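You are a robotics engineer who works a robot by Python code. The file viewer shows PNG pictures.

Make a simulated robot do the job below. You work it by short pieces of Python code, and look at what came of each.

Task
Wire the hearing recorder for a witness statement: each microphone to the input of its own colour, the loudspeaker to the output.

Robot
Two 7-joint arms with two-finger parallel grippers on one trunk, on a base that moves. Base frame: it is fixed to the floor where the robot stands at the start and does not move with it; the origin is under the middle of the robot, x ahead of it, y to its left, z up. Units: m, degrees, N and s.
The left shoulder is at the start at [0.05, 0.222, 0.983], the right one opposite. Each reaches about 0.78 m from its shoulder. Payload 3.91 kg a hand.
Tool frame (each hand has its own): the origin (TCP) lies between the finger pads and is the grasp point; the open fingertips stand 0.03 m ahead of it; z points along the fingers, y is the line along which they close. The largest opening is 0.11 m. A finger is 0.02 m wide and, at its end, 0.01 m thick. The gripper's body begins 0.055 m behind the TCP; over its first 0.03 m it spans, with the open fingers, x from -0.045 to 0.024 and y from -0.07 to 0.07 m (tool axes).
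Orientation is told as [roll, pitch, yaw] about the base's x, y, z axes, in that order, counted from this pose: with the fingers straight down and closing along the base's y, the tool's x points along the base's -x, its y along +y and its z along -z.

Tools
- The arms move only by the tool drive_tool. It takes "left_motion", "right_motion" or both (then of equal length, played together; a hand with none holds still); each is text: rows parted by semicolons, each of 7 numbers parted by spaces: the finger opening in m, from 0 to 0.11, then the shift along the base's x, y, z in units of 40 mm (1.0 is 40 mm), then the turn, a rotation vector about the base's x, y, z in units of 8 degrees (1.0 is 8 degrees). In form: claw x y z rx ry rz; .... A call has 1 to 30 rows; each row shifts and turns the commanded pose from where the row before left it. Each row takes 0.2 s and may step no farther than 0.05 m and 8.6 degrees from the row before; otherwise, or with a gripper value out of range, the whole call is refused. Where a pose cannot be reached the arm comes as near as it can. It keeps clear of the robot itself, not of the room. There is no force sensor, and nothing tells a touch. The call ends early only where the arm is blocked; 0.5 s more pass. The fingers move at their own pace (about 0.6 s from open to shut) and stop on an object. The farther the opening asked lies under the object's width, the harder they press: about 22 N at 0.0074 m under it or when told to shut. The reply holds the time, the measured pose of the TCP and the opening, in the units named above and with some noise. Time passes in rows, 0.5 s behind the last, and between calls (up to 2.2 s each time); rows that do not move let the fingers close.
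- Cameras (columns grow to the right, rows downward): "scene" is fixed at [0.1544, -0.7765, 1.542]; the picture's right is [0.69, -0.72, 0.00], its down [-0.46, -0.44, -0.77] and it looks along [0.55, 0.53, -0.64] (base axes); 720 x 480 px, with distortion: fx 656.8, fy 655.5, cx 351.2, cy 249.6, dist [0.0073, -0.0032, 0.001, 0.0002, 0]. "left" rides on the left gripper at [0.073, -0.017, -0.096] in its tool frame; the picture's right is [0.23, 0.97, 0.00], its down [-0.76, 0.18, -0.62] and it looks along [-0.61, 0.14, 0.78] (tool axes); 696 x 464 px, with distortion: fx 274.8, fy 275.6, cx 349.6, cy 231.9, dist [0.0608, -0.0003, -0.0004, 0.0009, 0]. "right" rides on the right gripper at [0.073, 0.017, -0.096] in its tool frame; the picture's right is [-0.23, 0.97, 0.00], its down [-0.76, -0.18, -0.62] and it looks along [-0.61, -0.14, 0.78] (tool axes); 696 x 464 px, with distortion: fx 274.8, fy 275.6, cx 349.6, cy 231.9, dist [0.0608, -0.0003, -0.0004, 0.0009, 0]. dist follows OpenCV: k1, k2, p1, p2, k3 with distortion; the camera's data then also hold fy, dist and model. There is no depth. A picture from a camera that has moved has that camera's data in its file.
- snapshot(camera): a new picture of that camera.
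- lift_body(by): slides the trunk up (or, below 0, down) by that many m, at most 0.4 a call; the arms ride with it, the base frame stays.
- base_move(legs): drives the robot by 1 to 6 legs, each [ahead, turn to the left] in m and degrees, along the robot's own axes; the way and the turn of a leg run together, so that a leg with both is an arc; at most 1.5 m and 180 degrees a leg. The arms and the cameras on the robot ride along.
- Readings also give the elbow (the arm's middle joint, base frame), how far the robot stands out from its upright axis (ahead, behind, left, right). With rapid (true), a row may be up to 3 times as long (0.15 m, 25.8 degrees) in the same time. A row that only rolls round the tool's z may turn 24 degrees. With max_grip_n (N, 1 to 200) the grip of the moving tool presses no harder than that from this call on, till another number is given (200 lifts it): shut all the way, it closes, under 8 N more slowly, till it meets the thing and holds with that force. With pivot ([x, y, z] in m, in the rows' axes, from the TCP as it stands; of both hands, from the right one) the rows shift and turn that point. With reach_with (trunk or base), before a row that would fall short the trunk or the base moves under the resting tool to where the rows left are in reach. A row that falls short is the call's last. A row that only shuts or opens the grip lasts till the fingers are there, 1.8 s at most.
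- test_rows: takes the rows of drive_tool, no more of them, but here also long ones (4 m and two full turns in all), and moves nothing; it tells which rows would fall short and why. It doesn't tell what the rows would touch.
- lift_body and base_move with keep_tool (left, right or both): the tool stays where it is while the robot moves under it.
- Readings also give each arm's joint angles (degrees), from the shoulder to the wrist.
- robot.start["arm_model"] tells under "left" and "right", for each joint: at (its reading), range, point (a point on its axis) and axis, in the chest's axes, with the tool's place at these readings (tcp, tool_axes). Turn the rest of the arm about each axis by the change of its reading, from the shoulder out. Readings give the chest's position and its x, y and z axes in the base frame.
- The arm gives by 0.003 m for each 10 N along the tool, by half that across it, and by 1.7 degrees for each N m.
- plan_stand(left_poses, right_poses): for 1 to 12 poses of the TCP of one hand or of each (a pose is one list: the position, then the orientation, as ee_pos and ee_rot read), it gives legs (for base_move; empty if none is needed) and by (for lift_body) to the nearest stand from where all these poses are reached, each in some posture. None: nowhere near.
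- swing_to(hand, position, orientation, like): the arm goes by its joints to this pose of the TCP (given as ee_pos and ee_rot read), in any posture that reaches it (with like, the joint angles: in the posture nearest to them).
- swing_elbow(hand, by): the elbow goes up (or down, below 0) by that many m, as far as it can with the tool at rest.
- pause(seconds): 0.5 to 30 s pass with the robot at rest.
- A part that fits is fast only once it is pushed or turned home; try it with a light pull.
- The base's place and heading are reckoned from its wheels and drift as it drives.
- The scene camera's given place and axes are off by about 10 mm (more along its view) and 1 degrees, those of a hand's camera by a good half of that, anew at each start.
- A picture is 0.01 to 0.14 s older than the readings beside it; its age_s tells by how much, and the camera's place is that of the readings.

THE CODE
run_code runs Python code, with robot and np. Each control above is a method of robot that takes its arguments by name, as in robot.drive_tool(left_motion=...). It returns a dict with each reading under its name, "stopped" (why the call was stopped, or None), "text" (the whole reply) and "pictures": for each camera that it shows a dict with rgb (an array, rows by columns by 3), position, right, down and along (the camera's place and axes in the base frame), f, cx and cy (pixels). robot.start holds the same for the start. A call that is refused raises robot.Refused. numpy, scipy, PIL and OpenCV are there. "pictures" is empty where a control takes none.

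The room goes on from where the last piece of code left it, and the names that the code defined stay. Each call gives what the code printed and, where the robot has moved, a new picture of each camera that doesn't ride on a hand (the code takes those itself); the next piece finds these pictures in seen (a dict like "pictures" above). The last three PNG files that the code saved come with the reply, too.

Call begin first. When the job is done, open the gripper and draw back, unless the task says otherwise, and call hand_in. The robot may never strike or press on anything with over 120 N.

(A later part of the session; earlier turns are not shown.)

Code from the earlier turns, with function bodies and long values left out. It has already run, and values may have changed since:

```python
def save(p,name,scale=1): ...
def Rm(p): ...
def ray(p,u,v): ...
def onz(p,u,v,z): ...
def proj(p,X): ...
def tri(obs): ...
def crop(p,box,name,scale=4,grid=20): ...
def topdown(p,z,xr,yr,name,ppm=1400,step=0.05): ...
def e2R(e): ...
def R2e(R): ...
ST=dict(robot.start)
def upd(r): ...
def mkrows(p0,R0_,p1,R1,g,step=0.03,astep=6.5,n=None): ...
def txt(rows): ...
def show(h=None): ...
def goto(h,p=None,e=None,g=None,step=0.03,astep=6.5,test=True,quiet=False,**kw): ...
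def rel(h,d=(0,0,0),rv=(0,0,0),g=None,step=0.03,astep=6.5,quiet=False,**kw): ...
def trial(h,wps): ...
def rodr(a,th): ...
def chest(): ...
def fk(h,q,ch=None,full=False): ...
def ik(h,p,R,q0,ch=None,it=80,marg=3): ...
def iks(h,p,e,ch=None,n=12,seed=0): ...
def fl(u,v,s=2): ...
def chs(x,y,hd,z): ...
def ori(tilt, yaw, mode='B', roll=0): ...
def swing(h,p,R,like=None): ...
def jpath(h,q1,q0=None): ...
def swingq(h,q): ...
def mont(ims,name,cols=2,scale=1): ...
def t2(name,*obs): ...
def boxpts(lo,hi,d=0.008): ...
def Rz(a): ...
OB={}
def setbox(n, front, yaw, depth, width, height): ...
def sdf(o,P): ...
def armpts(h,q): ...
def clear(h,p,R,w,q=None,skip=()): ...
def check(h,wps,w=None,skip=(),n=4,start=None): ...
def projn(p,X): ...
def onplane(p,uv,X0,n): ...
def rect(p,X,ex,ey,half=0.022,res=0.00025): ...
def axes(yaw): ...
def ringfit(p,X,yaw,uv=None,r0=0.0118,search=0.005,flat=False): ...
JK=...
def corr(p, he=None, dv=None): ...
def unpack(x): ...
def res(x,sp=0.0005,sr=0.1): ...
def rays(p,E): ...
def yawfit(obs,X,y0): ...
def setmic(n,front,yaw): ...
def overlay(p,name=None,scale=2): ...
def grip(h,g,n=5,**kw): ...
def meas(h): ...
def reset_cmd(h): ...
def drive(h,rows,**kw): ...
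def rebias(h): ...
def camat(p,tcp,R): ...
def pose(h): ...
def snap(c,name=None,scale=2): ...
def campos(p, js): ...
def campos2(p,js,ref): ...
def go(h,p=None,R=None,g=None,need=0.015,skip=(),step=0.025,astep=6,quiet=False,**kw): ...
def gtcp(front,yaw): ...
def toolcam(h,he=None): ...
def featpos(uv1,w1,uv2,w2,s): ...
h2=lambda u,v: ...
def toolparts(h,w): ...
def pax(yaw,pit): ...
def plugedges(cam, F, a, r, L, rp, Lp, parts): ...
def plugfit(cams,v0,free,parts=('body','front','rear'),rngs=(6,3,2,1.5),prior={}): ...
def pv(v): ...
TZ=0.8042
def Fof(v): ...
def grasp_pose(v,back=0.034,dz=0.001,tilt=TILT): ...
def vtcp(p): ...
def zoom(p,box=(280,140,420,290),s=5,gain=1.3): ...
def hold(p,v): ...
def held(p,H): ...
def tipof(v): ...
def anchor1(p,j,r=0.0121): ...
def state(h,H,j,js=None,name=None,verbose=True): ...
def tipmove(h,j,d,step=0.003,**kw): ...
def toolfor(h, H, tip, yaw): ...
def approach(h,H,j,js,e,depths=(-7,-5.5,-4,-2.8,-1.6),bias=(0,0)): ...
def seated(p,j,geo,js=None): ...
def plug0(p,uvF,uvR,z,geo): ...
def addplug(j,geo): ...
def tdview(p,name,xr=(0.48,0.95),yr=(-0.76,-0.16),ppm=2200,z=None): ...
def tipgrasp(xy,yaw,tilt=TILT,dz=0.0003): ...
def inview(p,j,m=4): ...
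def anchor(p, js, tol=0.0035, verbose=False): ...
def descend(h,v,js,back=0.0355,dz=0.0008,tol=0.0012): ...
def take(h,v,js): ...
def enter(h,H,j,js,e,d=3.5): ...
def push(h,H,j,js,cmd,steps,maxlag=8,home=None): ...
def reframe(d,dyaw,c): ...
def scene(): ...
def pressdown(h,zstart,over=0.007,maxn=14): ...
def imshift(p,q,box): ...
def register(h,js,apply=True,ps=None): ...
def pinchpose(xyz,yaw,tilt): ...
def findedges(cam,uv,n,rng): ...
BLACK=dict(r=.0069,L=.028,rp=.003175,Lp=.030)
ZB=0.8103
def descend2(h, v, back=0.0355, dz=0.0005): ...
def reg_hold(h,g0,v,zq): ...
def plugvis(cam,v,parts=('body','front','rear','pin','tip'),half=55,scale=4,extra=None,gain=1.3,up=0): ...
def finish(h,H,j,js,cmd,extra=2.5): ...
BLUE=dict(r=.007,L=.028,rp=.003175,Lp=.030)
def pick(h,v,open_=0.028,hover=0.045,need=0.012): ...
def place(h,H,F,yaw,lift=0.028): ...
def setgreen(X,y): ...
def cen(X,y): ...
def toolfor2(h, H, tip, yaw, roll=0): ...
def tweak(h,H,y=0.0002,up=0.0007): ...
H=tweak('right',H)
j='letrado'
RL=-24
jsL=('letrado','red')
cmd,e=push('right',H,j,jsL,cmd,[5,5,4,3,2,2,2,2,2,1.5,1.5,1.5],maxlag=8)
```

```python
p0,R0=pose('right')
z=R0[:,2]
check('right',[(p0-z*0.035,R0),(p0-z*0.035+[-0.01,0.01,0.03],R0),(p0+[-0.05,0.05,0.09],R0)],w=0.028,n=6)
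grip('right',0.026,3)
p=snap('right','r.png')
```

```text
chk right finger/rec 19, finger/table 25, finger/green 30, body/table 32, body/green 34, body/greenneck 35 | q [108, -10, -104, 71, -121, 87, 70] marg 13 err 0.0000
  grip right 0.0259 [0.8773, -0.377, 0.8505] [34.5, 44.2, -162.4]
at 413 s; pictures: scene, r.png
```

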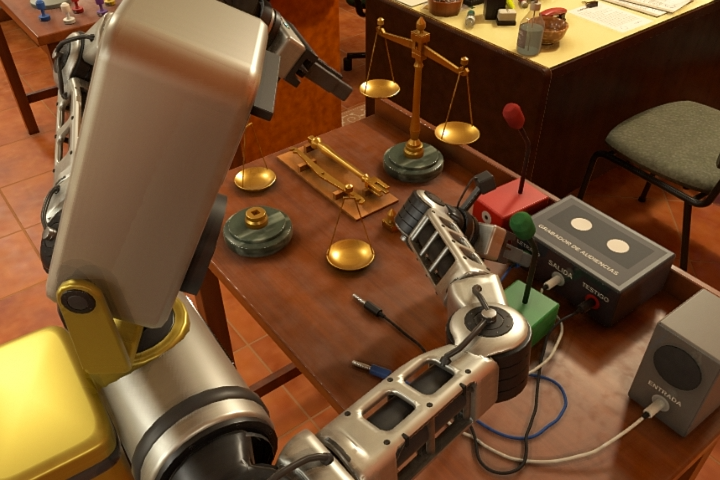

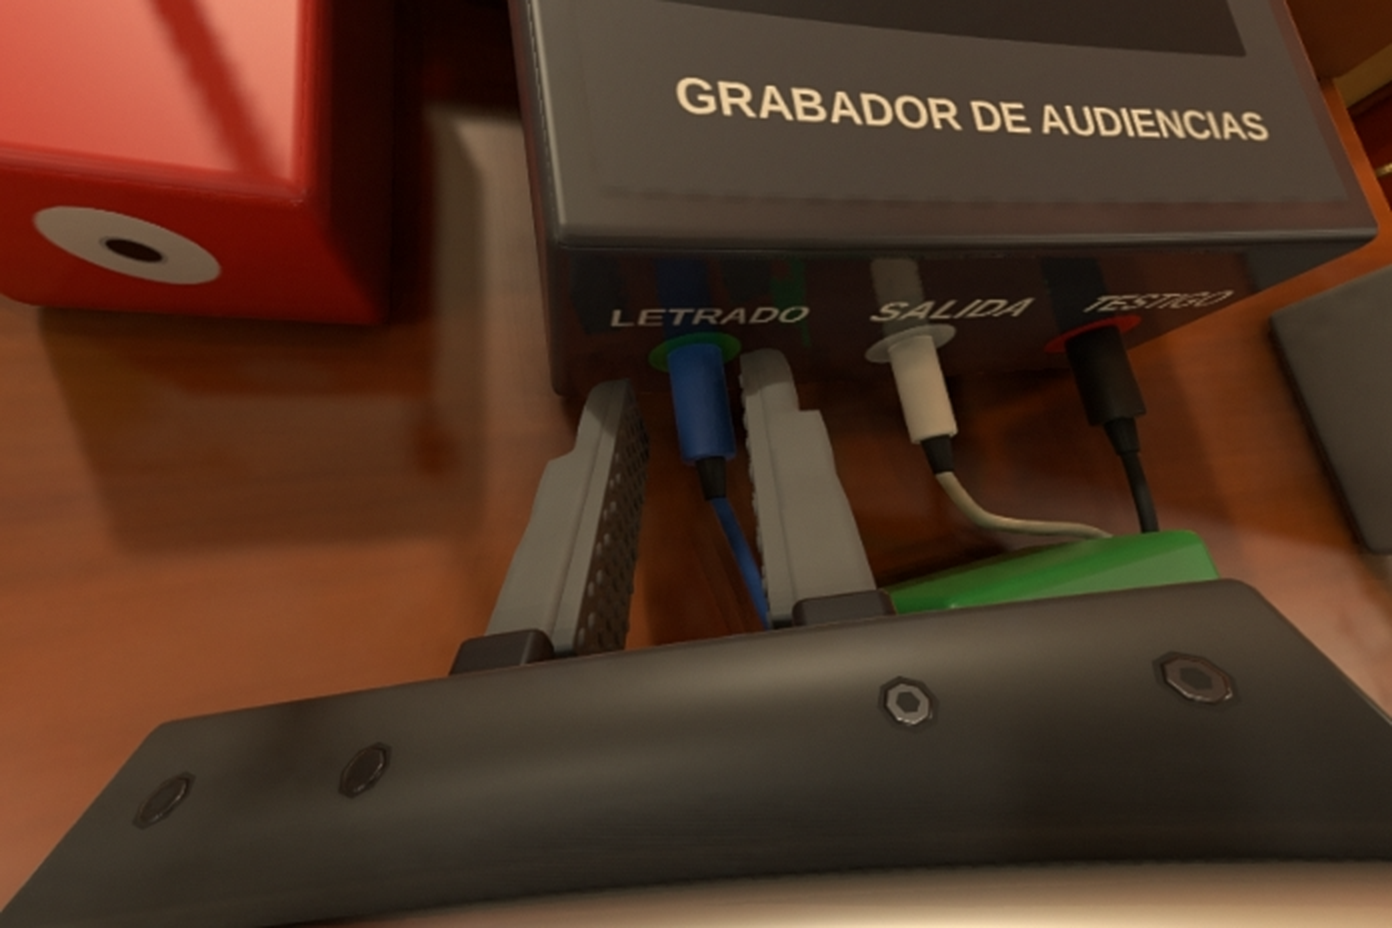

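```python
go('right',p0-z*0.035,R0,step=0.012,need=0.01)
addplug('letrado',BLUE)
go('right',p0+[-0.05,0.05,0.09],R0,step=0.02)
p=snap('right','r.png')
check('right',[(np.array([0.76,-0.30,1.0]),ori(45,-8))],n=6)
```

```text
chk right finger/rec 19, finger/table 25, finger/green 32, body/table 32 | q [95, -5, -103, 71, -135, 84, 69] marg 18 err 0.0000
  at [ 0.852  -0.3687  0.8699] dp [ 0.1 -2.9 -0.5] [0. 0. 0.] w 0.0259 J [91, -4, -97, 72, -141, 87, 66] elbz 1.0127 chz 1.0119
 chk right finger/plug_letrado 27, finger/rec 38, finger/green 41, hand/otherhand 45 | q [106, -10, -103, 71, -123, 88, 69] marg 13 err 0.0000
  at [ 0.8278 -0.3259  0.9408] dp [0.7 2.7 1.1] [-0.  -0.  -0.1] w 0.0259 J [98, -9, -91, 71, -136, 95, 63] elbz 1.0491 chz 1.0119
 chk right hand/otherhand 33, body/hanger 51, body/greenhead 75, arm/greenhead 76, body/greenneck2 85, finger/rec 103 | q [112, -1, -90, 88, -113, 88, 87] marg 15 err 0.0000
at 416 s; pictures: scene, r.png
```

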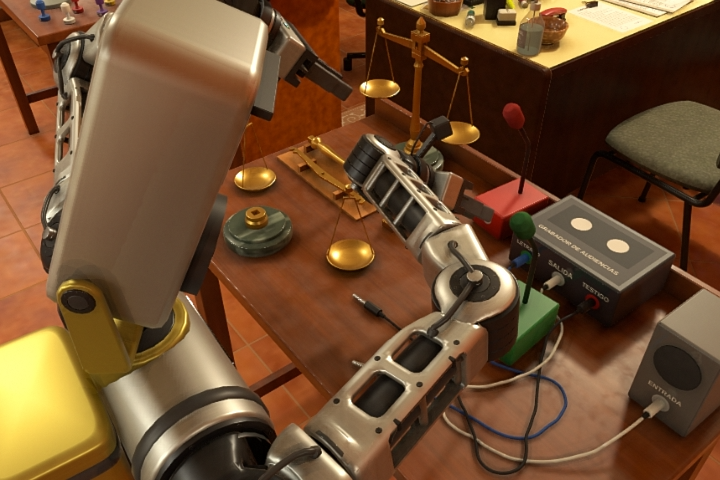

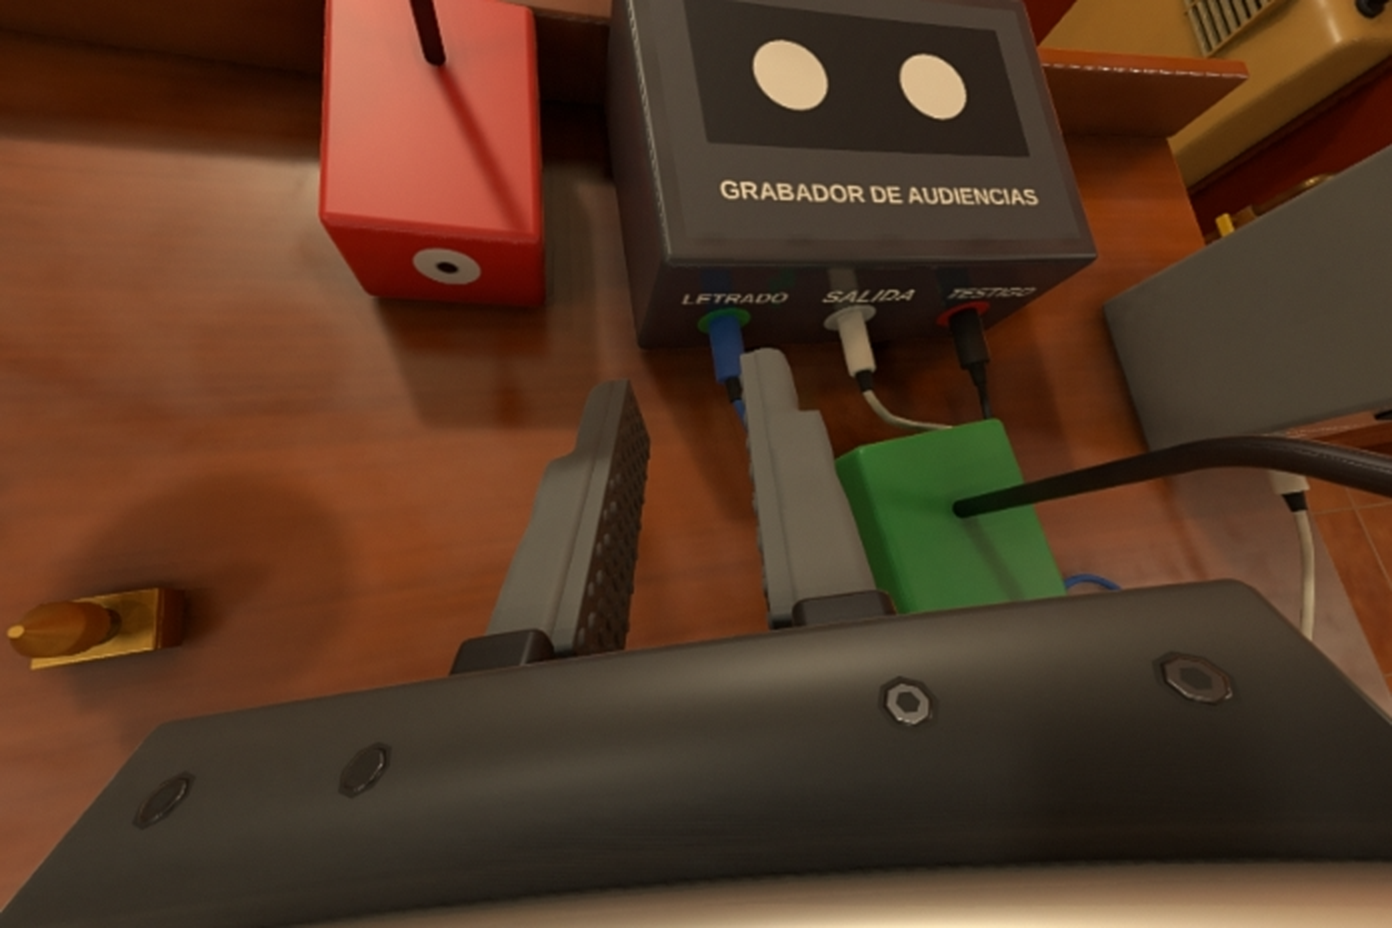

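```python
go('right',[0.76,-0.32,1.0],ori(45,-8),need=0.02)
pl=snap('left','l.png')
for t in [([0.64,-0.36,1.02],ori(30,-8)),([0.64,-0.36,1.02],ori(40,30)),([0.66,-0.38,1.0],ori(45,60)),([0.66,-0.33,0.95],ori(50,88))]:
    check('right',[(np.array(t[0]),t[1])],n=5)
```

```text
chk right hand/otherhand 40, body/hanger 55, body/greenhead 63, arm/greenhead 74 | q [112, 3, -90, 91, -113, 87, 86] marg 16 err 0.0000
  at [ 0.7592 -0.3244  0.9993] dp [-0.8 -4.4 -0.7] [ 0.1 -0.   0.3] w 0.0259 J [98, 2, -75, 92, -127, 100, 79] elbz 1.0528 chz 1.0119
 chk right hand/otherhand 60, body/greenhead 60, finger/greenhead 78, finger/greenneck2 96, body/greenneck2 98 | q [122, 15, -85, 109, -87, 93, 92] marg 16 err 0.0000
 chk right body/greenhead 57, hand/otherhand 72, finger/greenhead 79, body/greenneck2 94, finger/greenneck2 96 | q [110, 29, -76, 121, -96, 77, 57] marg 19 err 0.0000
 chk right body/greenhead 29, finger/greenhead 63, body/greenneck2 74, hand/otherhand 77, cam/greenhead 88 | q [97, 39, -73, 116, -83, 62, 10] marg 21 err 0.0000
 chk right body/greenhead 20, arm/greenhead 33, body/greenneck2 57, cam/greenhead 73, hand/otherhand 74 | q [85, 31, -73, 105, -68, 60, -28] marg 22 err 0.0000
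at 417 s; pictures: scene, l.png
```

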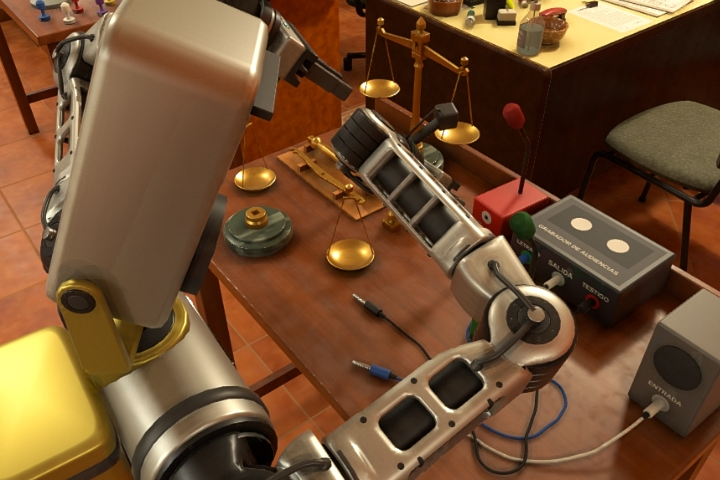

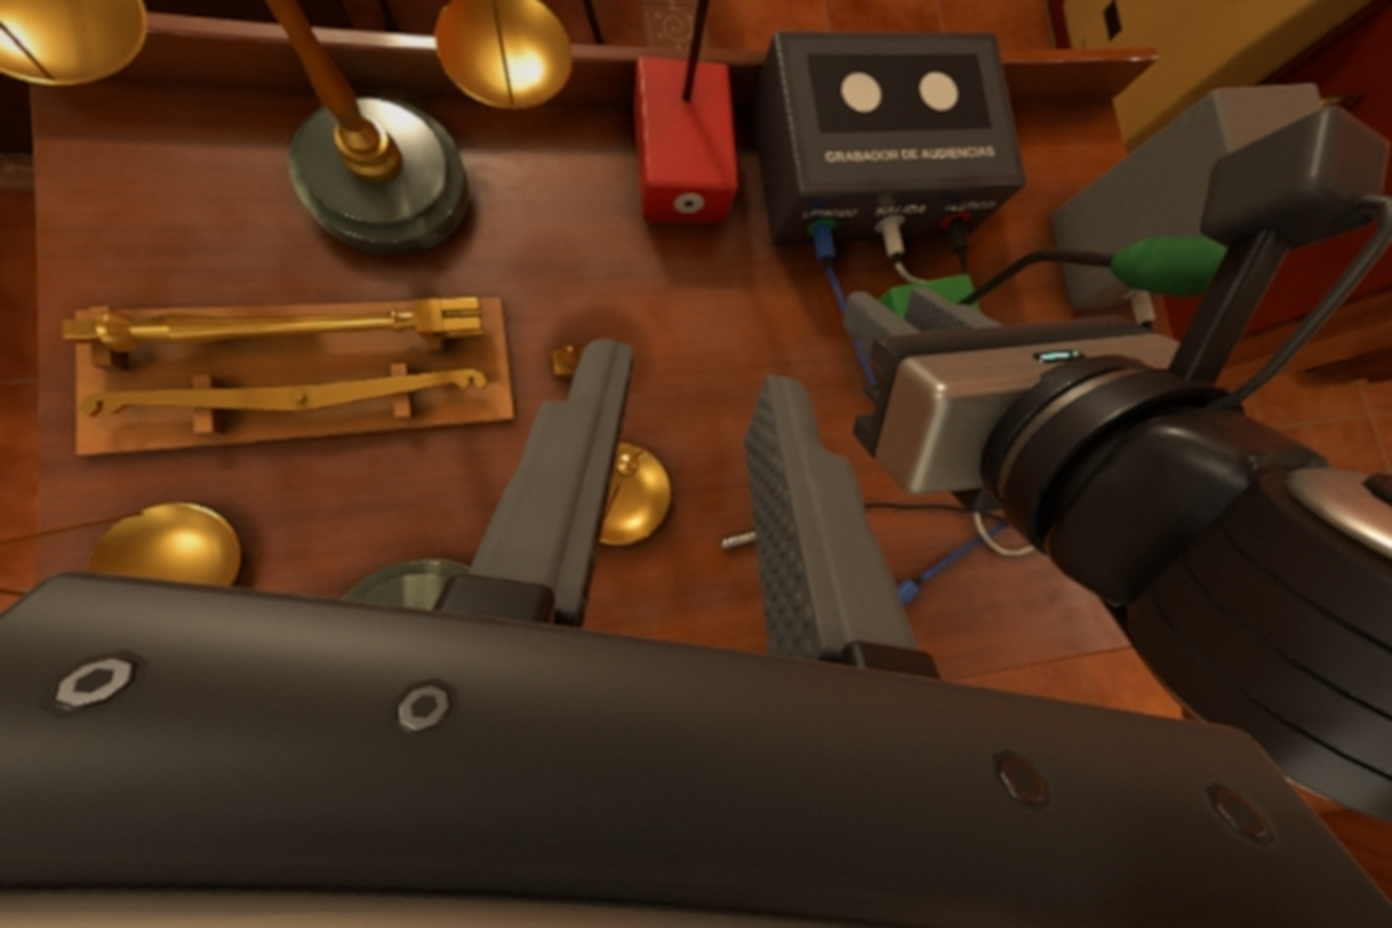

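```python
go('right',[0.62,-0.38,1.04],ori(45,15),need=0.02)
p=snap('right','r.png');im=tdview(p,'a.png')
```

```text
chk right body/greenhead 58, hand/otherhand 69, finger/greenhead 73, finger/greenneck2 93 | q [119, 30, -79, 128, -98, 82, 77] marg 16 err 0.0000
  at [ 0.6192 -0.3769  1.04  ] dp [-0.8  3.1  0. ] [-0.3 -0.4  0. ] w 0.0259 J [104, 24, -64, 127, -105, 97, 75] elbz 1.0901 chz 1.0122
at 419 s; pictures: scene, r.png, a.png
```

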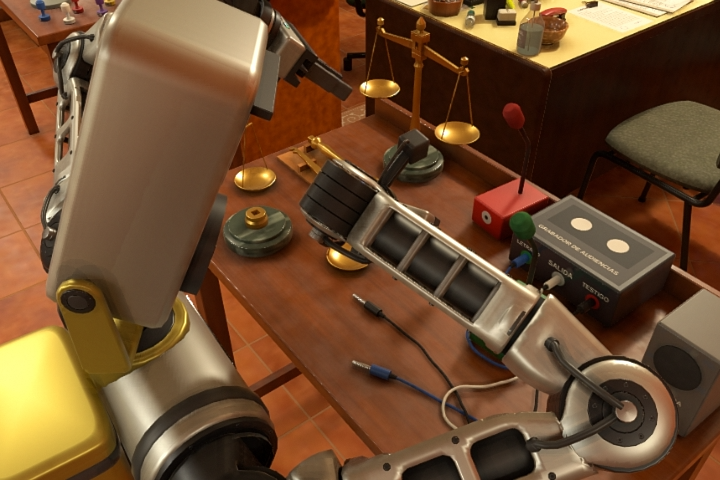

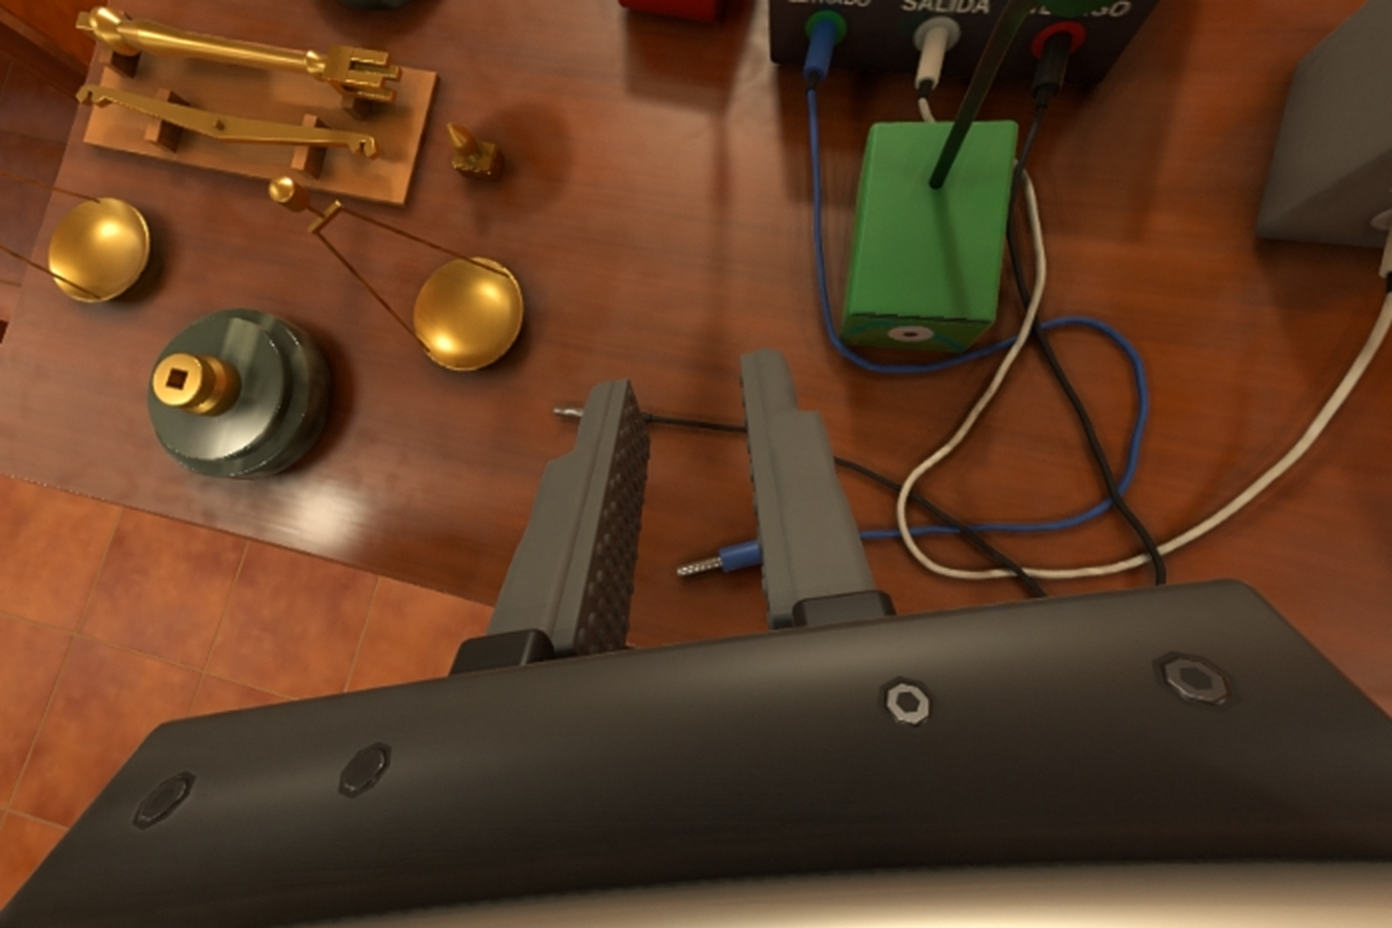

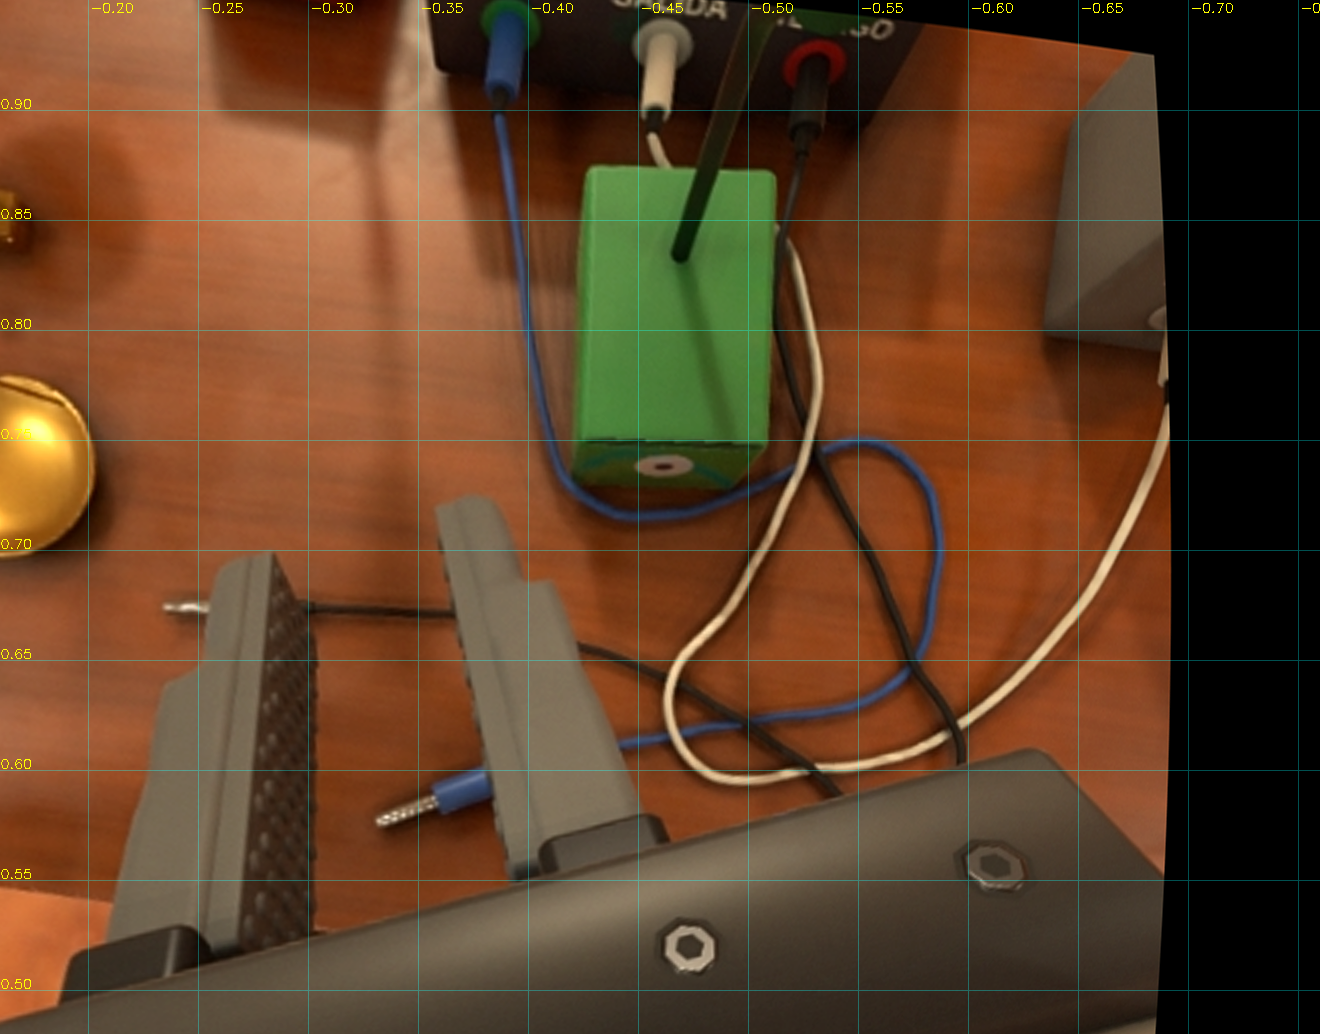

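```python
def evalp(h,p,R,ch,q0,w=0.012,skip=()):
    q,err,mg=ik(h,p,R,q0,ch,it=80,marg=1)
    pts=fk(h,q,ch,True)[2];A=np.vstack([np.linspace(pts[5],pts[3],12),np.linspace(pts[3],pts[1],10)])
    out={}
    for pn,P in toolparts(h,w).items():
        Pw=P@R.T+p
        for on,o in OB.items():
            if on in skip or (pn,on) in skip: continue
            out[(pn,on)]=sdf(o,Pw).min()
    for on,o in OB.items():
        if on not in skip: out[('arm',on)]=sdf(o,A).min()-0.052
    s=sorted(out.items(),key=lambda kv:kv[1])
    return 'q %s mg %.0f err %.4f | '%(np.round(q).astype(int).tolist(),mg,err)+', '.join('%s/%s %.0f'%(k[0],k[1],v*1000) for k,v in s[:4])
a,ex,ez=axes(JK['red'][1])
q0=[95,-5,-100,65,-130,82,65]
for base in [(0.266,-0.303,-10.9),(0.266,-0.303,-3),(0.266,-0.303,5),(0.27,-0.25,-8),(0.28,-0.20,-8),(0.29,-0.15,-8)]:
    print(base)
    for roll in (0,8,15,22):
        for dp in (0.03,0.05):
            pt,Rt=toolfor2('right',H,JK['red'][0]+a*dp,JK['red'][1],roll)
            print('  ',roll,dp,evalp('right',pt,Rt,chs(*base,1.012),q0,skip=('red','table')))
```

```text
(0.266, -0.303, -10.9)
   0 0.03 q [89, -22, -102, 31, -127, 60, 72] mg 1 err 0.0487 | body/finial 27, body/hanger 35, cam/redhead 48, body/rec 50
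   0 0.05 q [88, -22, -102, 22, -125, 57, 66] mg 1 err 0.0993 | cam/redhead 30, body/rec 35, body/finial 37, arm/greenhead 38
   8 0.03 q [91, -19, -104, 40, -126, 56, 81] mg 4 err 0.0000 | body/finial 35, body/hanger 40, body/rec 44, arm/hanger 45
   8 0.05 q [88, -22, -102, 27, -124, 52, 72] mg 1 err 0.0379 | body/rec 27, cam/redhead 37, body/plug_letrado 44, body/finial 46
   15 0.03 q [91, -15, -104, 46, -128, 52, 88] mg 8 err 0.0000 | body/rec 41, body/finial 42, body/plug_letrado 45, arm/greenhead 46
   15 0.05 q [89, -19, -103, 35, -124, 48, 81] mg 4 err 0.0000 | body/rec 22, body/plug_letrado 38, finger/rec 45, arm/greenhead 48
   22 0.03 q [90, -11, -103, 51, -130, 48, 95] mg 12 err 0.0000 | body/plug_letrado 37, arm/greenhead 37, body/rec 40, finger/rec 47
   22 0.05 q [89, -14, -102, 42, -127, 45, 89] mg 9 err 0.0000 | body/rec 20, body/plug_letrado 32, arm/greenhead 36, finger/rec 41
(0.266, -0.303, -3)
   0 0.03 q [93, -10, -107, 50, -127, 65, 83] mg 13 err 0.0000 | body/finial 27, arm/hanger 31, body/hanger 35, arm/greenhead 43
   0 0.05 q [92, -13, -106, 41, -125, 61, 77] mg 10 err 0.0000 | cam/redhead 30, body/rec 35, body/finial 37, arm/hanger 43
   8 0.03 q [94, -5, -106, 56, -128, 61, 91] mg 18 err 0.0000 | arm/greenhead 30, body/finial 35, body/hanger 40, body/rec 44
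   8 0.05 q [92, -8, -105, 48, -127, 58, 86] mg 15 err 0.0000 | body/rec 27, arm/greenhead 29, cam/redhead 37, body/plug_letrado 44
   15 0.03 q [93, -2, -105, 61, -131, 57, 97] mg 21 err 0.0000 | arm/greenhead 22, body/rec 41, body/finial 42, body/plug_letrado 45
   15 0.05 q [92, -4, -105, 54, -129, 54, 92] mg 19 err 0.0000 | arm/greenhead 19, body/rec 22, body/plug_letrado 38, arm/greenneck2 43
   22 0.03 q [92, 2, -104, 65, -135, 53, 103] mg 25 err 0.0000 | arm/greenhead 18, body/plug_letrado 37, body/rec 40, arm/greenneck2 41
   22 0.05 q [91, 0, -104, 58, -132, 50, 99] mg 23 err 0.0000 | arm/greenhead 13, body/rec 20, body/plug_letrado 32, arm/greenneck2 34
(0.266, -0.303, 5)
   0 0.03 q [96, 3, -109, 64, -128, 69, 91] mg 26 err 0.0000 | arm/greenhead 15, body/finial 27, arm/hanger 31, body/hanger 35
   0 0.05 q [95, 2, -108, 58, -127, 66, 87] mg 25 err 0.0000 | arm/greenhead 13, cam/redhead 30, body/rec 35, body/finial 37
   8 0.03 q [96, 8, -107, 69, -131, 65, 97] mg 31 err 0.0000 | arm/greenhead 6, body/finial 35, arm/greenneck2 38, body/hanger 40
   8 0.05 q [95, 6, -107, 63, -130, 62, 94] mg 29 err 0.0000 | arm/greenhead 2, body/rec 27, arm/greenneck2 32, cam/redhead 37
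   15 0.03 q [94, 11, -105, 73, -134, 62, 103] mg 30 err 0.0000 | arm/greenhead 2, arm/greenneck2 30, body/rec 41, body/finial 42
   15 0.05 q [94, 10, -105, 67, -133, 59, 99] mg 31 err 0.0000 | arm/greenhead -3, body/rec 22, arm/greenneck2 23, body/plug_letrado 38
   22 0.03 q [92, 15, -103, 76, -139, 59, 108] mg 25 err 0.0000 | arm/greenhead 1, arm/greenneck2 25, body/plug_letrado 37, body/rec 40
   22 0.05 q [92, 13, -103, 71, -137, 55, 105] mg 27 err 0.0000 | arm/greenhead -4, arm/greenneck2 17, body/rec 20, body/plug_letrado 32
(0.27, -0.25, -8)
   0 0.03 q [94, -7, -106, 55, -127, 62, 81] mg 16 err 0.0000 | body/finial 27, arm/hanger 31, body/hanger 35, cam/redhead 48
   0 0.05 q [92, -10, -106, 46, -126, 59, 76] mg 13 err 0.0000 | cam/redhead 30, body/rec 35, body/finial 37, arm/hanger 43
   8 0.03 q [94, -3, -105, 60, -129, 58, 88] mg 20 err 0.0000 | body/finial 35, body/hanger 40, arm/greenhead 41, body/rec 44
   8 0.05 q [92, -5, -105, 52, -127, 55, 83] mg 18 err 0.0000 | body/rec 27, cam/redhead 37, arm/greenhead 40, body/plug_letrado 44
   15 0.03 q [93, 1, -104, 64, -131, 54, 94] mg 24 err 0.0000 | arm/greenhead 33, body/rec 41, body/finial 42, body/plug_letrado 45
   15 0.05 q [92, -2, -104, 56, -129, 51, 89] mg 21 err 0.0000 | body/rec 22, arm/greenhead 30, body/plug_letrado 38, finger/rec 45
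   22 0.03 q [91, 4, -102, 67, -135, 50, 99] mg 27 err 0.0000 | arm/greenhead 29, body/plug_letrado 37, body/rec 40, finger/rec 47
   22 0.05 q [91, 2, -102, 60, -132, 47, 94] mg 25 err 0.0000 | body/rec 20, arm/greenhead 25, body/plug_letrado 32, finger/rec 41
(0.28, -0.2, -8)
   0 0.03 q [95, 3, -107, 67, -130, 63, 84] mg 26 err 0.0000 | body/finial 27, arm/hanger 31, body/hanger 35, arm/greenhead 46
   0 0.05 q [94, 1, -106, 60, -128, 60, 79] mg 24 err 0.0000 | cam/redhead 30, body/rec 35, body/finial 37, arm/hanger 43
   8 0.03 q [94, 7, -105, 71, -132, 58, 89] mg 30 err 0.0000 | body/finial 35, arm/greenhead 38, body/hanger 40, body/rec 44
   8 0.05 q [93, 5, -104, 64, -130, 55, 85] mg 28 err 0.0000 | body/rec 27, arm/greenhead 34, cam/redhead 37, body/plug_letrado 44
   15 0.03 q [92, 11, -102, 74, -134, 55, 93] mg 30 err 0.0000 | arm/greenhead 32, body/rec 41, body/finial 42, body/plug_letrado 45
   15 0.05 q [92, 9, -102, 67, -132, 52, 89] mg 32 err 0.0000 | body/rec 22, arm/greenhead 28, body/plug_letrado 38, finger/rec 45
   22 0.03 q [90, 14, -99, 76, -138, 51, 97] mg 26 err 0.0000 | arm/greenhead 31, body/plug_letrado 37, body/rec 40, finger/rec 47
   22 0.05 q [90, 12, -99, 70, -135, 48, 93] mg 29 err 0.0000 | body/rec 20, arm/greenhead 25, body/plug_letrado 32, finger/rec 41
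(0.29, -0.15, -8)
   0 0.03 q [96, 13, -106, 76, -132, 62, 84] mg 32 err 0.0000 | body/finial 27, arm/hanger 31, body/hanger 35, arm/greenhead 46
   0 0.05 q [95, 11, -106, 70, -131, 60, 80] mg 33 err 0.0000 | cam/redhead 30, body/rec 35, body/finial 37, arm/hanger 43
   8 0.03 q [93, 17, -103, 79, -134, 58, 88] mg 30 err 0.0000 | body/finial 35, body/hanger 40, arm/greenhead 41, body/rec 44
   8 0.05 q [93, 15, -103, 73, -132, 55, 84] mg 32 err 0.0000 | body/rec 27, arm/greenhead 36, cam/redhead 37, body/plug_letrado 44
   15 0.03 q [91, 20, -99, 81, -136, 55, 91] mg 28 err 0.0000 | arm/greenhead 38, body/rec 41, body/finial 42, body/plug_letrado 45
   15 0.05 q [91, 18, -100, 75, -134, 52, 87] mg 30 err 0.0000 | body/rec 22, arm/greenhead 32, body/plug_letrado 38, finger/rec 45
   22 0.03 q [87, 23, -95, 83, -139, 51, 93] mg 25 err 0.0000 | body/plug_letrado 37, arm/greenhead 38, body/rec 40, finger/rec 47
   22 0.05 q [88, 21, -96, 77, -136, 48, 90] mg 28 err 0.0000 | body/rec 20, arm/greenhead 31, body/plug_letrado 32, finger/rec 41
at 419 s; pictures: none, as the robot has not moved
```

```python
vB=dict(x=0.6735,y=-0.263,z=ZB,yaw=89,pit=0,**BLACK)
pg,Rg=grasp_pose(vB,back=0.0355)
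for base in [(0.266,-0.303,-10.9),(0.266,-0.303,-4)]:
    print(base)
    for dz in (0,0.045,0.1):
        print('  ',dz,evalp('right',pg+[0,0,dz],Rg,chs(*base,1.012),[85,31,-73,105,-68,60,-28],w=.028,skip=('table',)))
    for pt,y in [((0.66,-0.31,0.87),60),((0.68,-0.31,0.87),30),((0.72,-0.30,0.87),10),((0.78,-0.29,0.86),0),((0.85,-0.28,0.85),-11)]:
        print('  ',pt,y,evalp('right',np.array(pt),ori(50,y),chs(*base,1.012),[95,20,-90,95,-100,70,40],skip=('table',)))
print(ST['stands out'])
print(robot.start['text'][:1500])
```

```text
(0.266, -0.303, -10.9)
   0 q [71, 25, -79, 99, -79, 53, -36] mg 45 err 0.0000 | body/green 13, arm/greenhead 45, arm/green 59, arm/greenneck2 59
   0.045 q [77, 25, -77, 100, -76, 55, -33] mg 44 err 0.0000 | arm/greenhead 18, arm/greenneck2 46, body/green 47, body/greenhead 57
   0.1 q [84, 24, -76, 100, -70, 58, -30] mg 44 err 0.0000 | arm/greenhead 11, body/greenhead 27, body/greenneck2 46, arm/greenneck2 55
   (0.66, -0.31, 0.87) 60 q [79, 30, -82, 120, -115, 49, 23] mg 24 err 0.0000 | body/green 50, body/greenhead 82, cam/greenhead 96, arm/greenhead 97
   (0.68, -0.31, 0.87) 30 q [90, 21, -94, 122, -139, 66, 73] mg 22 err 0.0000 | body/green 76, finger/pan 94, finger/hanger 95, cam/greenhead 95
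   (0.72, -0.3, 0.87) 10 q [102, 7, -104, 110, -135, 72, 96] mg 29 err 0.0000 | body/hanger 62, body/green 76, finger/pan 84, finger/hanger 85
   (0.78, -0.29, 0.86) 0 q [101, -2, -107, 92, -132, 71, 97] mg 21 err 0.0000 | body/hanger 29, body/pan 45, body/green 64, finger/hanger 76
   (0.85, -0.28, 0.85) -11 q [96, -14, -107, 64, -129, 70, 91] mg 9 err 0.0000 | body/hanger 10, arm/hanger 27, body/pan 46, body/finial 46
(0.266, -0.303, -4)
   0 q [70, 34, -77, 106, -82, 50, -32] mg 38 err 0.0000 | body/green 13, arm/greenhead 45, arm/green 59, arm/greenneck2 59
   0.045 q [76, 34, -76, 107, -78, 53, -28] mg 37 err 0.0000 | arm/greenhead 18, arm/greenneck2 46, body/green 47, body/greenhead 57
   0.1 q [83, 34, -74, 107, -73, 57, -25] mg 37 err 0.0000 | arm/greenhead 11, body/greenhead 27, body/greenneck2 46, arm/greenneck2 55
   (0.66, -0.31, 0.87) 60 q [77, 39, -80, 126, -119, 51, 28] mg 18 err 0.0000 | body/green 50, body/greenhead 82, cam/greenhead 96, arm/greenhead 97
   (0.68, -0.31, 0.87) 30 q [90, 28, -94, 128, -141, 69, 76] mg 16 err 0.0000 | body/green 76, finger/pan 94, finger/hanger 95, cam/greenhead 95
   (0.72, -0.3, 0.87) 10 q [103, 14, -106, 116, -136, 76, 100] mg 28 err 0.0000 | body/hanger 62, body/green 76, finger/pan 84, finger/hanger 85
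   (0.78, -0.29, 0.86) 0 q [102, 6, -108, 99, -133, 75, 101] mg 29 err 0.0000 | body/hanger 29, body/pan 45, body/green 64, arm/greenhead 68
   (0.85, -0.28, 0.85) -11 q [98, -4, -109, 74, -129, 73, 97] mg 19 err 0.0000 | body/hanger 10, arm/hanger 27, body/pan 46, body/finial 46
[0.433, 0.293, 0.541, 0.394]
clock: 0.0
left_ee_pos: [0.4017, -0.0429, 1.0493]
left_ee_rot: [-0.1, -0.1, 0.0]
left_width: 0.1099
left_joint angles: [117.1, 0.6, -75.8, 67.4, -68.8, 112.4, -105.4]
left_elbow: [0.3141, 0.2056, 1.1237]
right_ee_pos: [0.3321, -0.4337, 1.0666]
right_ee_rot: [-0.1, -0.1, -0.1]
right_width: 0.1102
right_joint angles: [0.2, 121.5, 23.2, 89.1, -56.5, 110.3, -168.2]
right_elbow: [0.0669, -0.4728, 1.1446]
trunk travel left (down, up): [-0.225, 0.257]
robot x, y, heading: [-0.0006, -0.0008, -0.2]
stands out: [0.446, 0.293, 0.293, 0.538]
chest position: [-0.0006, -0.0006, 0.9831]
chest axes: [[1.0, 0.0, 0.0], [0.0, 1.0, 0.0], [0.0, 0.0, 1.0]]
at 419 s; pictures: none, as the robot has not moved
```

```python
r=upd(robot.base_move(legs=[[0,7]]));print(r['stopped'],ST['robot x, y, heading'],ST['chest position'],ST['right_ee_pos'],ST['left_ee_pos'])
reset_cmd('right');reset_cmd('left')
go('right',[0.68,-0.35,0.97],ori(50,-8),need=0.02)
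p=snap('right');overlay(p,'r.png')
for jj in('red','green'): print(jj,inview(p,jj),projn(p,JK[jj][0]))
```

```text
None [0.2693, -0.3023, -3.5] [0.2662, -0.3032, 1.0122] [0.6256, -0.3327, 1.0412] [0.6804, -0.1113, 1.1414]
 chk right body/greenhead 95, finger/greenhead 95, cam/greenhead 96, finger/greenneck2 108 | q [116, 17, -95, 122, -115, 95, 109] marg 16 err 0.0000
  at [ 0.6814 -0.3475  0.9695] dp [ 1.4  2.5 -0.5] [ 0.  -0.1 -0.2] w 0.0259 J [110, 17, -90, 122, -118, 101, 106] elbz 1.1105 chz 1.0122
red True [247.6978  50.0417]
green True [475.7229 177.5832]
at 422 s; pictures: scene, r.png
```

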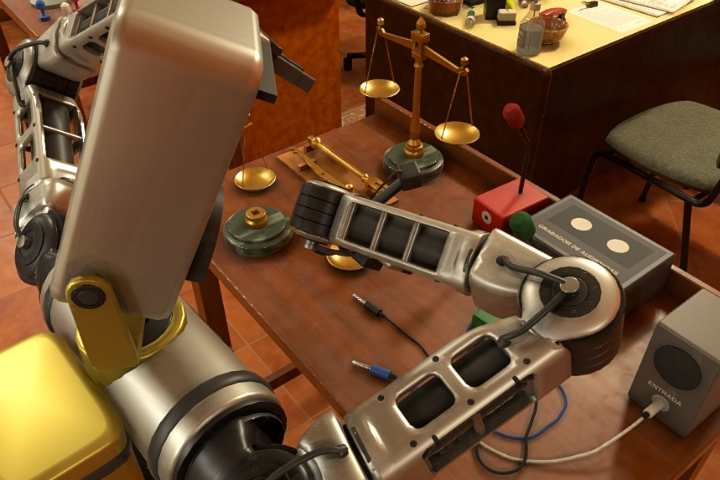

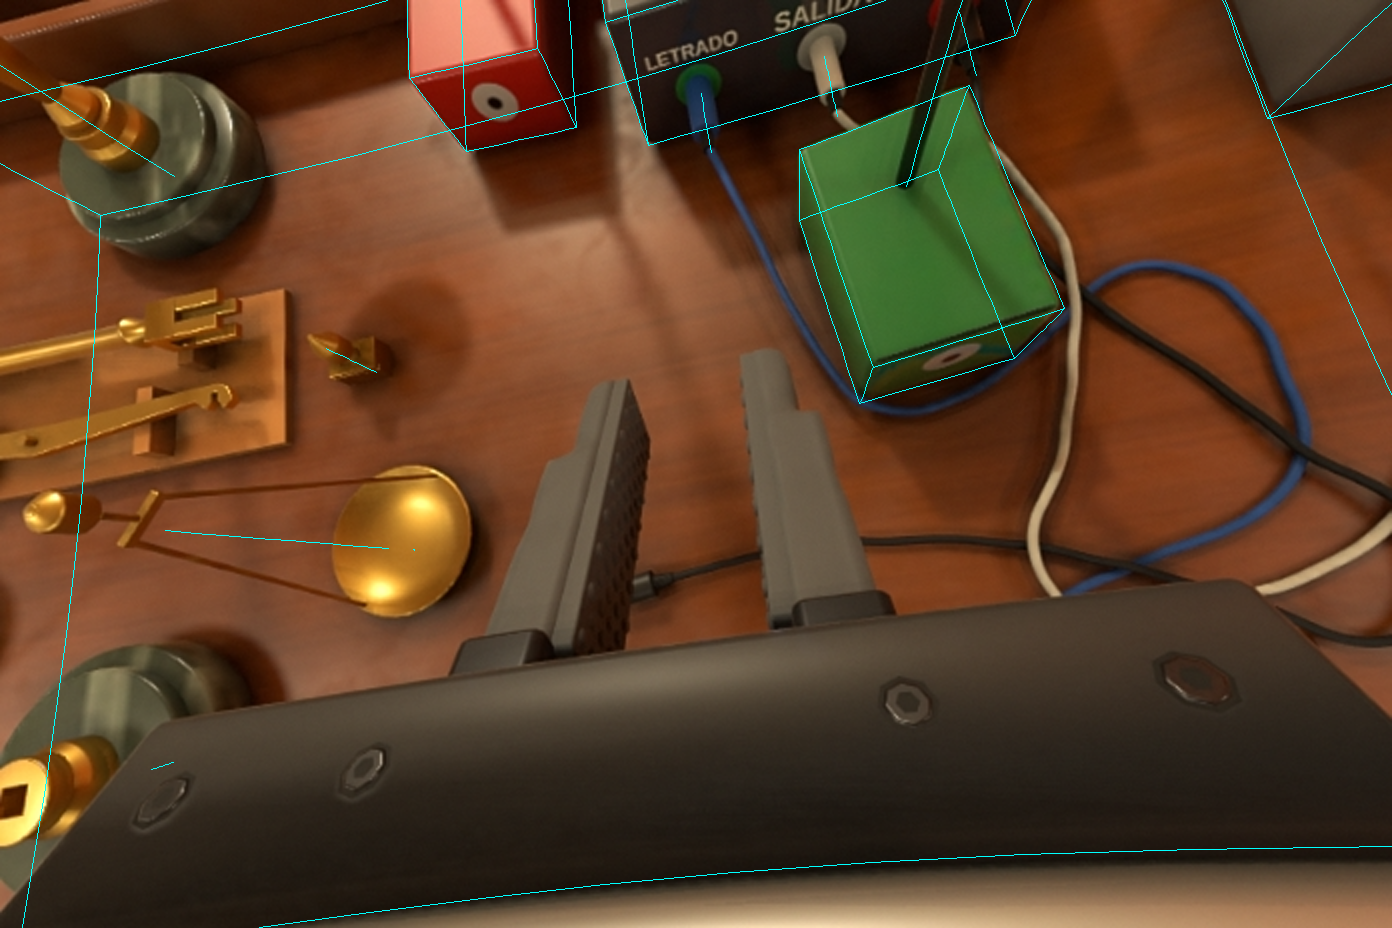

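```python
pA=p
for z in(0.94,0.95,0.96,0.97): print(z,onz(pA,*h2(40,512),z))
register('right',('red','green'),apply=False,ps=[pA,snap('right')])
go('right',[0.80,-0.30,0.93],ori(55,-11),need=0.02)
pB=snap('right');overlay(pB,'r.png')
register('right',('red',),apply=False,ps=[pB,snap('right')]);
```

```text
0.94 [ 0.7427 -0.1465  0.94  ]
0.95 [ 0.7367 -0.1616  0.95  ]
0.96 [ 0.7308 -0.1766  0.96  ]
0.97 [ 0.7248 -0.1917  0.97  ]
red [-1.   0.8  0. ] r 12.14 q 0.11 dyaw -0.06
green [-0.3  0.8  0. ] r 12.03 q 0.29 dyaw 0.03
red [-0.9  0.8  0. ] r 12.12 q 0.10 dyaw -0.27
green [-0.3  0.7  0. ] r 12.06 q 0.29 dyaw -0.01
 chk right body/hanger 28, body/greenhead 72, finger/hanger 79, arm/greenhead 80 | q [111, 3, -108, 93, -125, 82, 104] marg 19 err 0.0000
  at [ 0.8003 -0.3001  0.9307] dp [ 0.3 -0.1  0.7] [-0.1  0.5  0.4] w 0.0259 J [104, 5, -99, 94, -131, 88, 99] elbz 1.0802 chz 1.0121
red [0.9 2.  0. ] r 12.24 q 0.08 dyaw -0.35
red [0.9 2.  0. ] r 12.24 q 0.08 dyaw -0.39
at 423 s; pictures: scene, r.png
```

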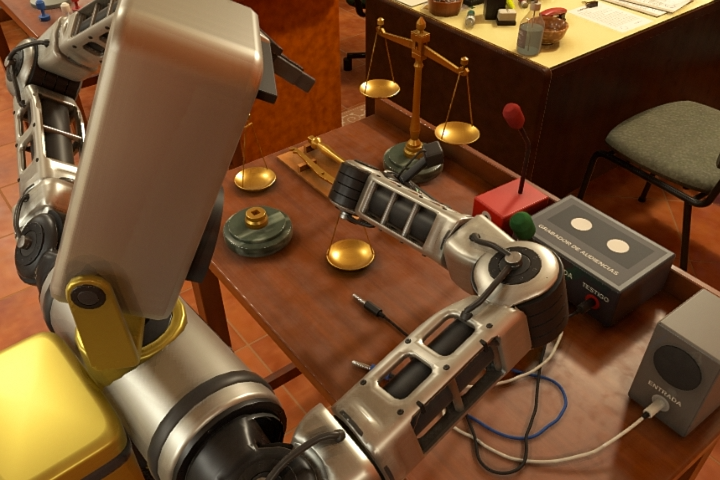

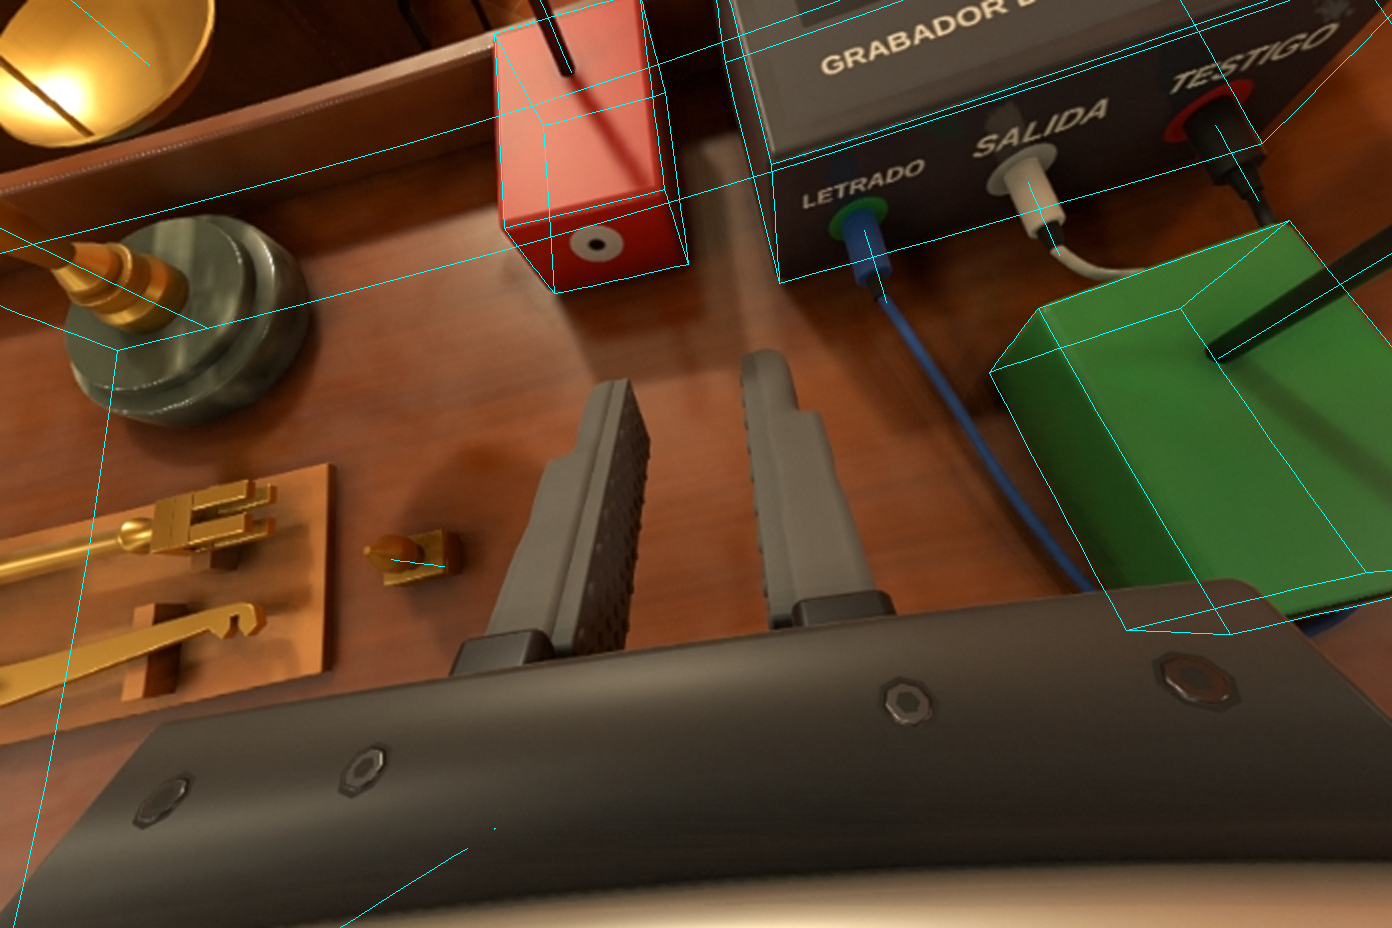

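```python
OB['knob']=('cap',np.array([.735,-.163,.92]),np.array([.735,-.163,.945]),0.011)
reframe(np.array([0.0003,0.0013,0]),-0.25,JK['red'][0])
im=tdview(pB,None,xr=(0.90,1.15),yr=(-0.45,-0.15),ppm=3200,z=TZ)
im2=tdview(pB,None,xr=(0.90,1.15),yr=(-0.45,-0.15),ppm=3200,z=TZ+0.051)
save(im,'a.png');save(im2,'b.png')
print(JK['red'])
```

```text
[array([ 0.9529, -0.2836,  0.8351]), np.float64(-11.304493664912298)]
at 423 s; pictures: a.png, b.png
```

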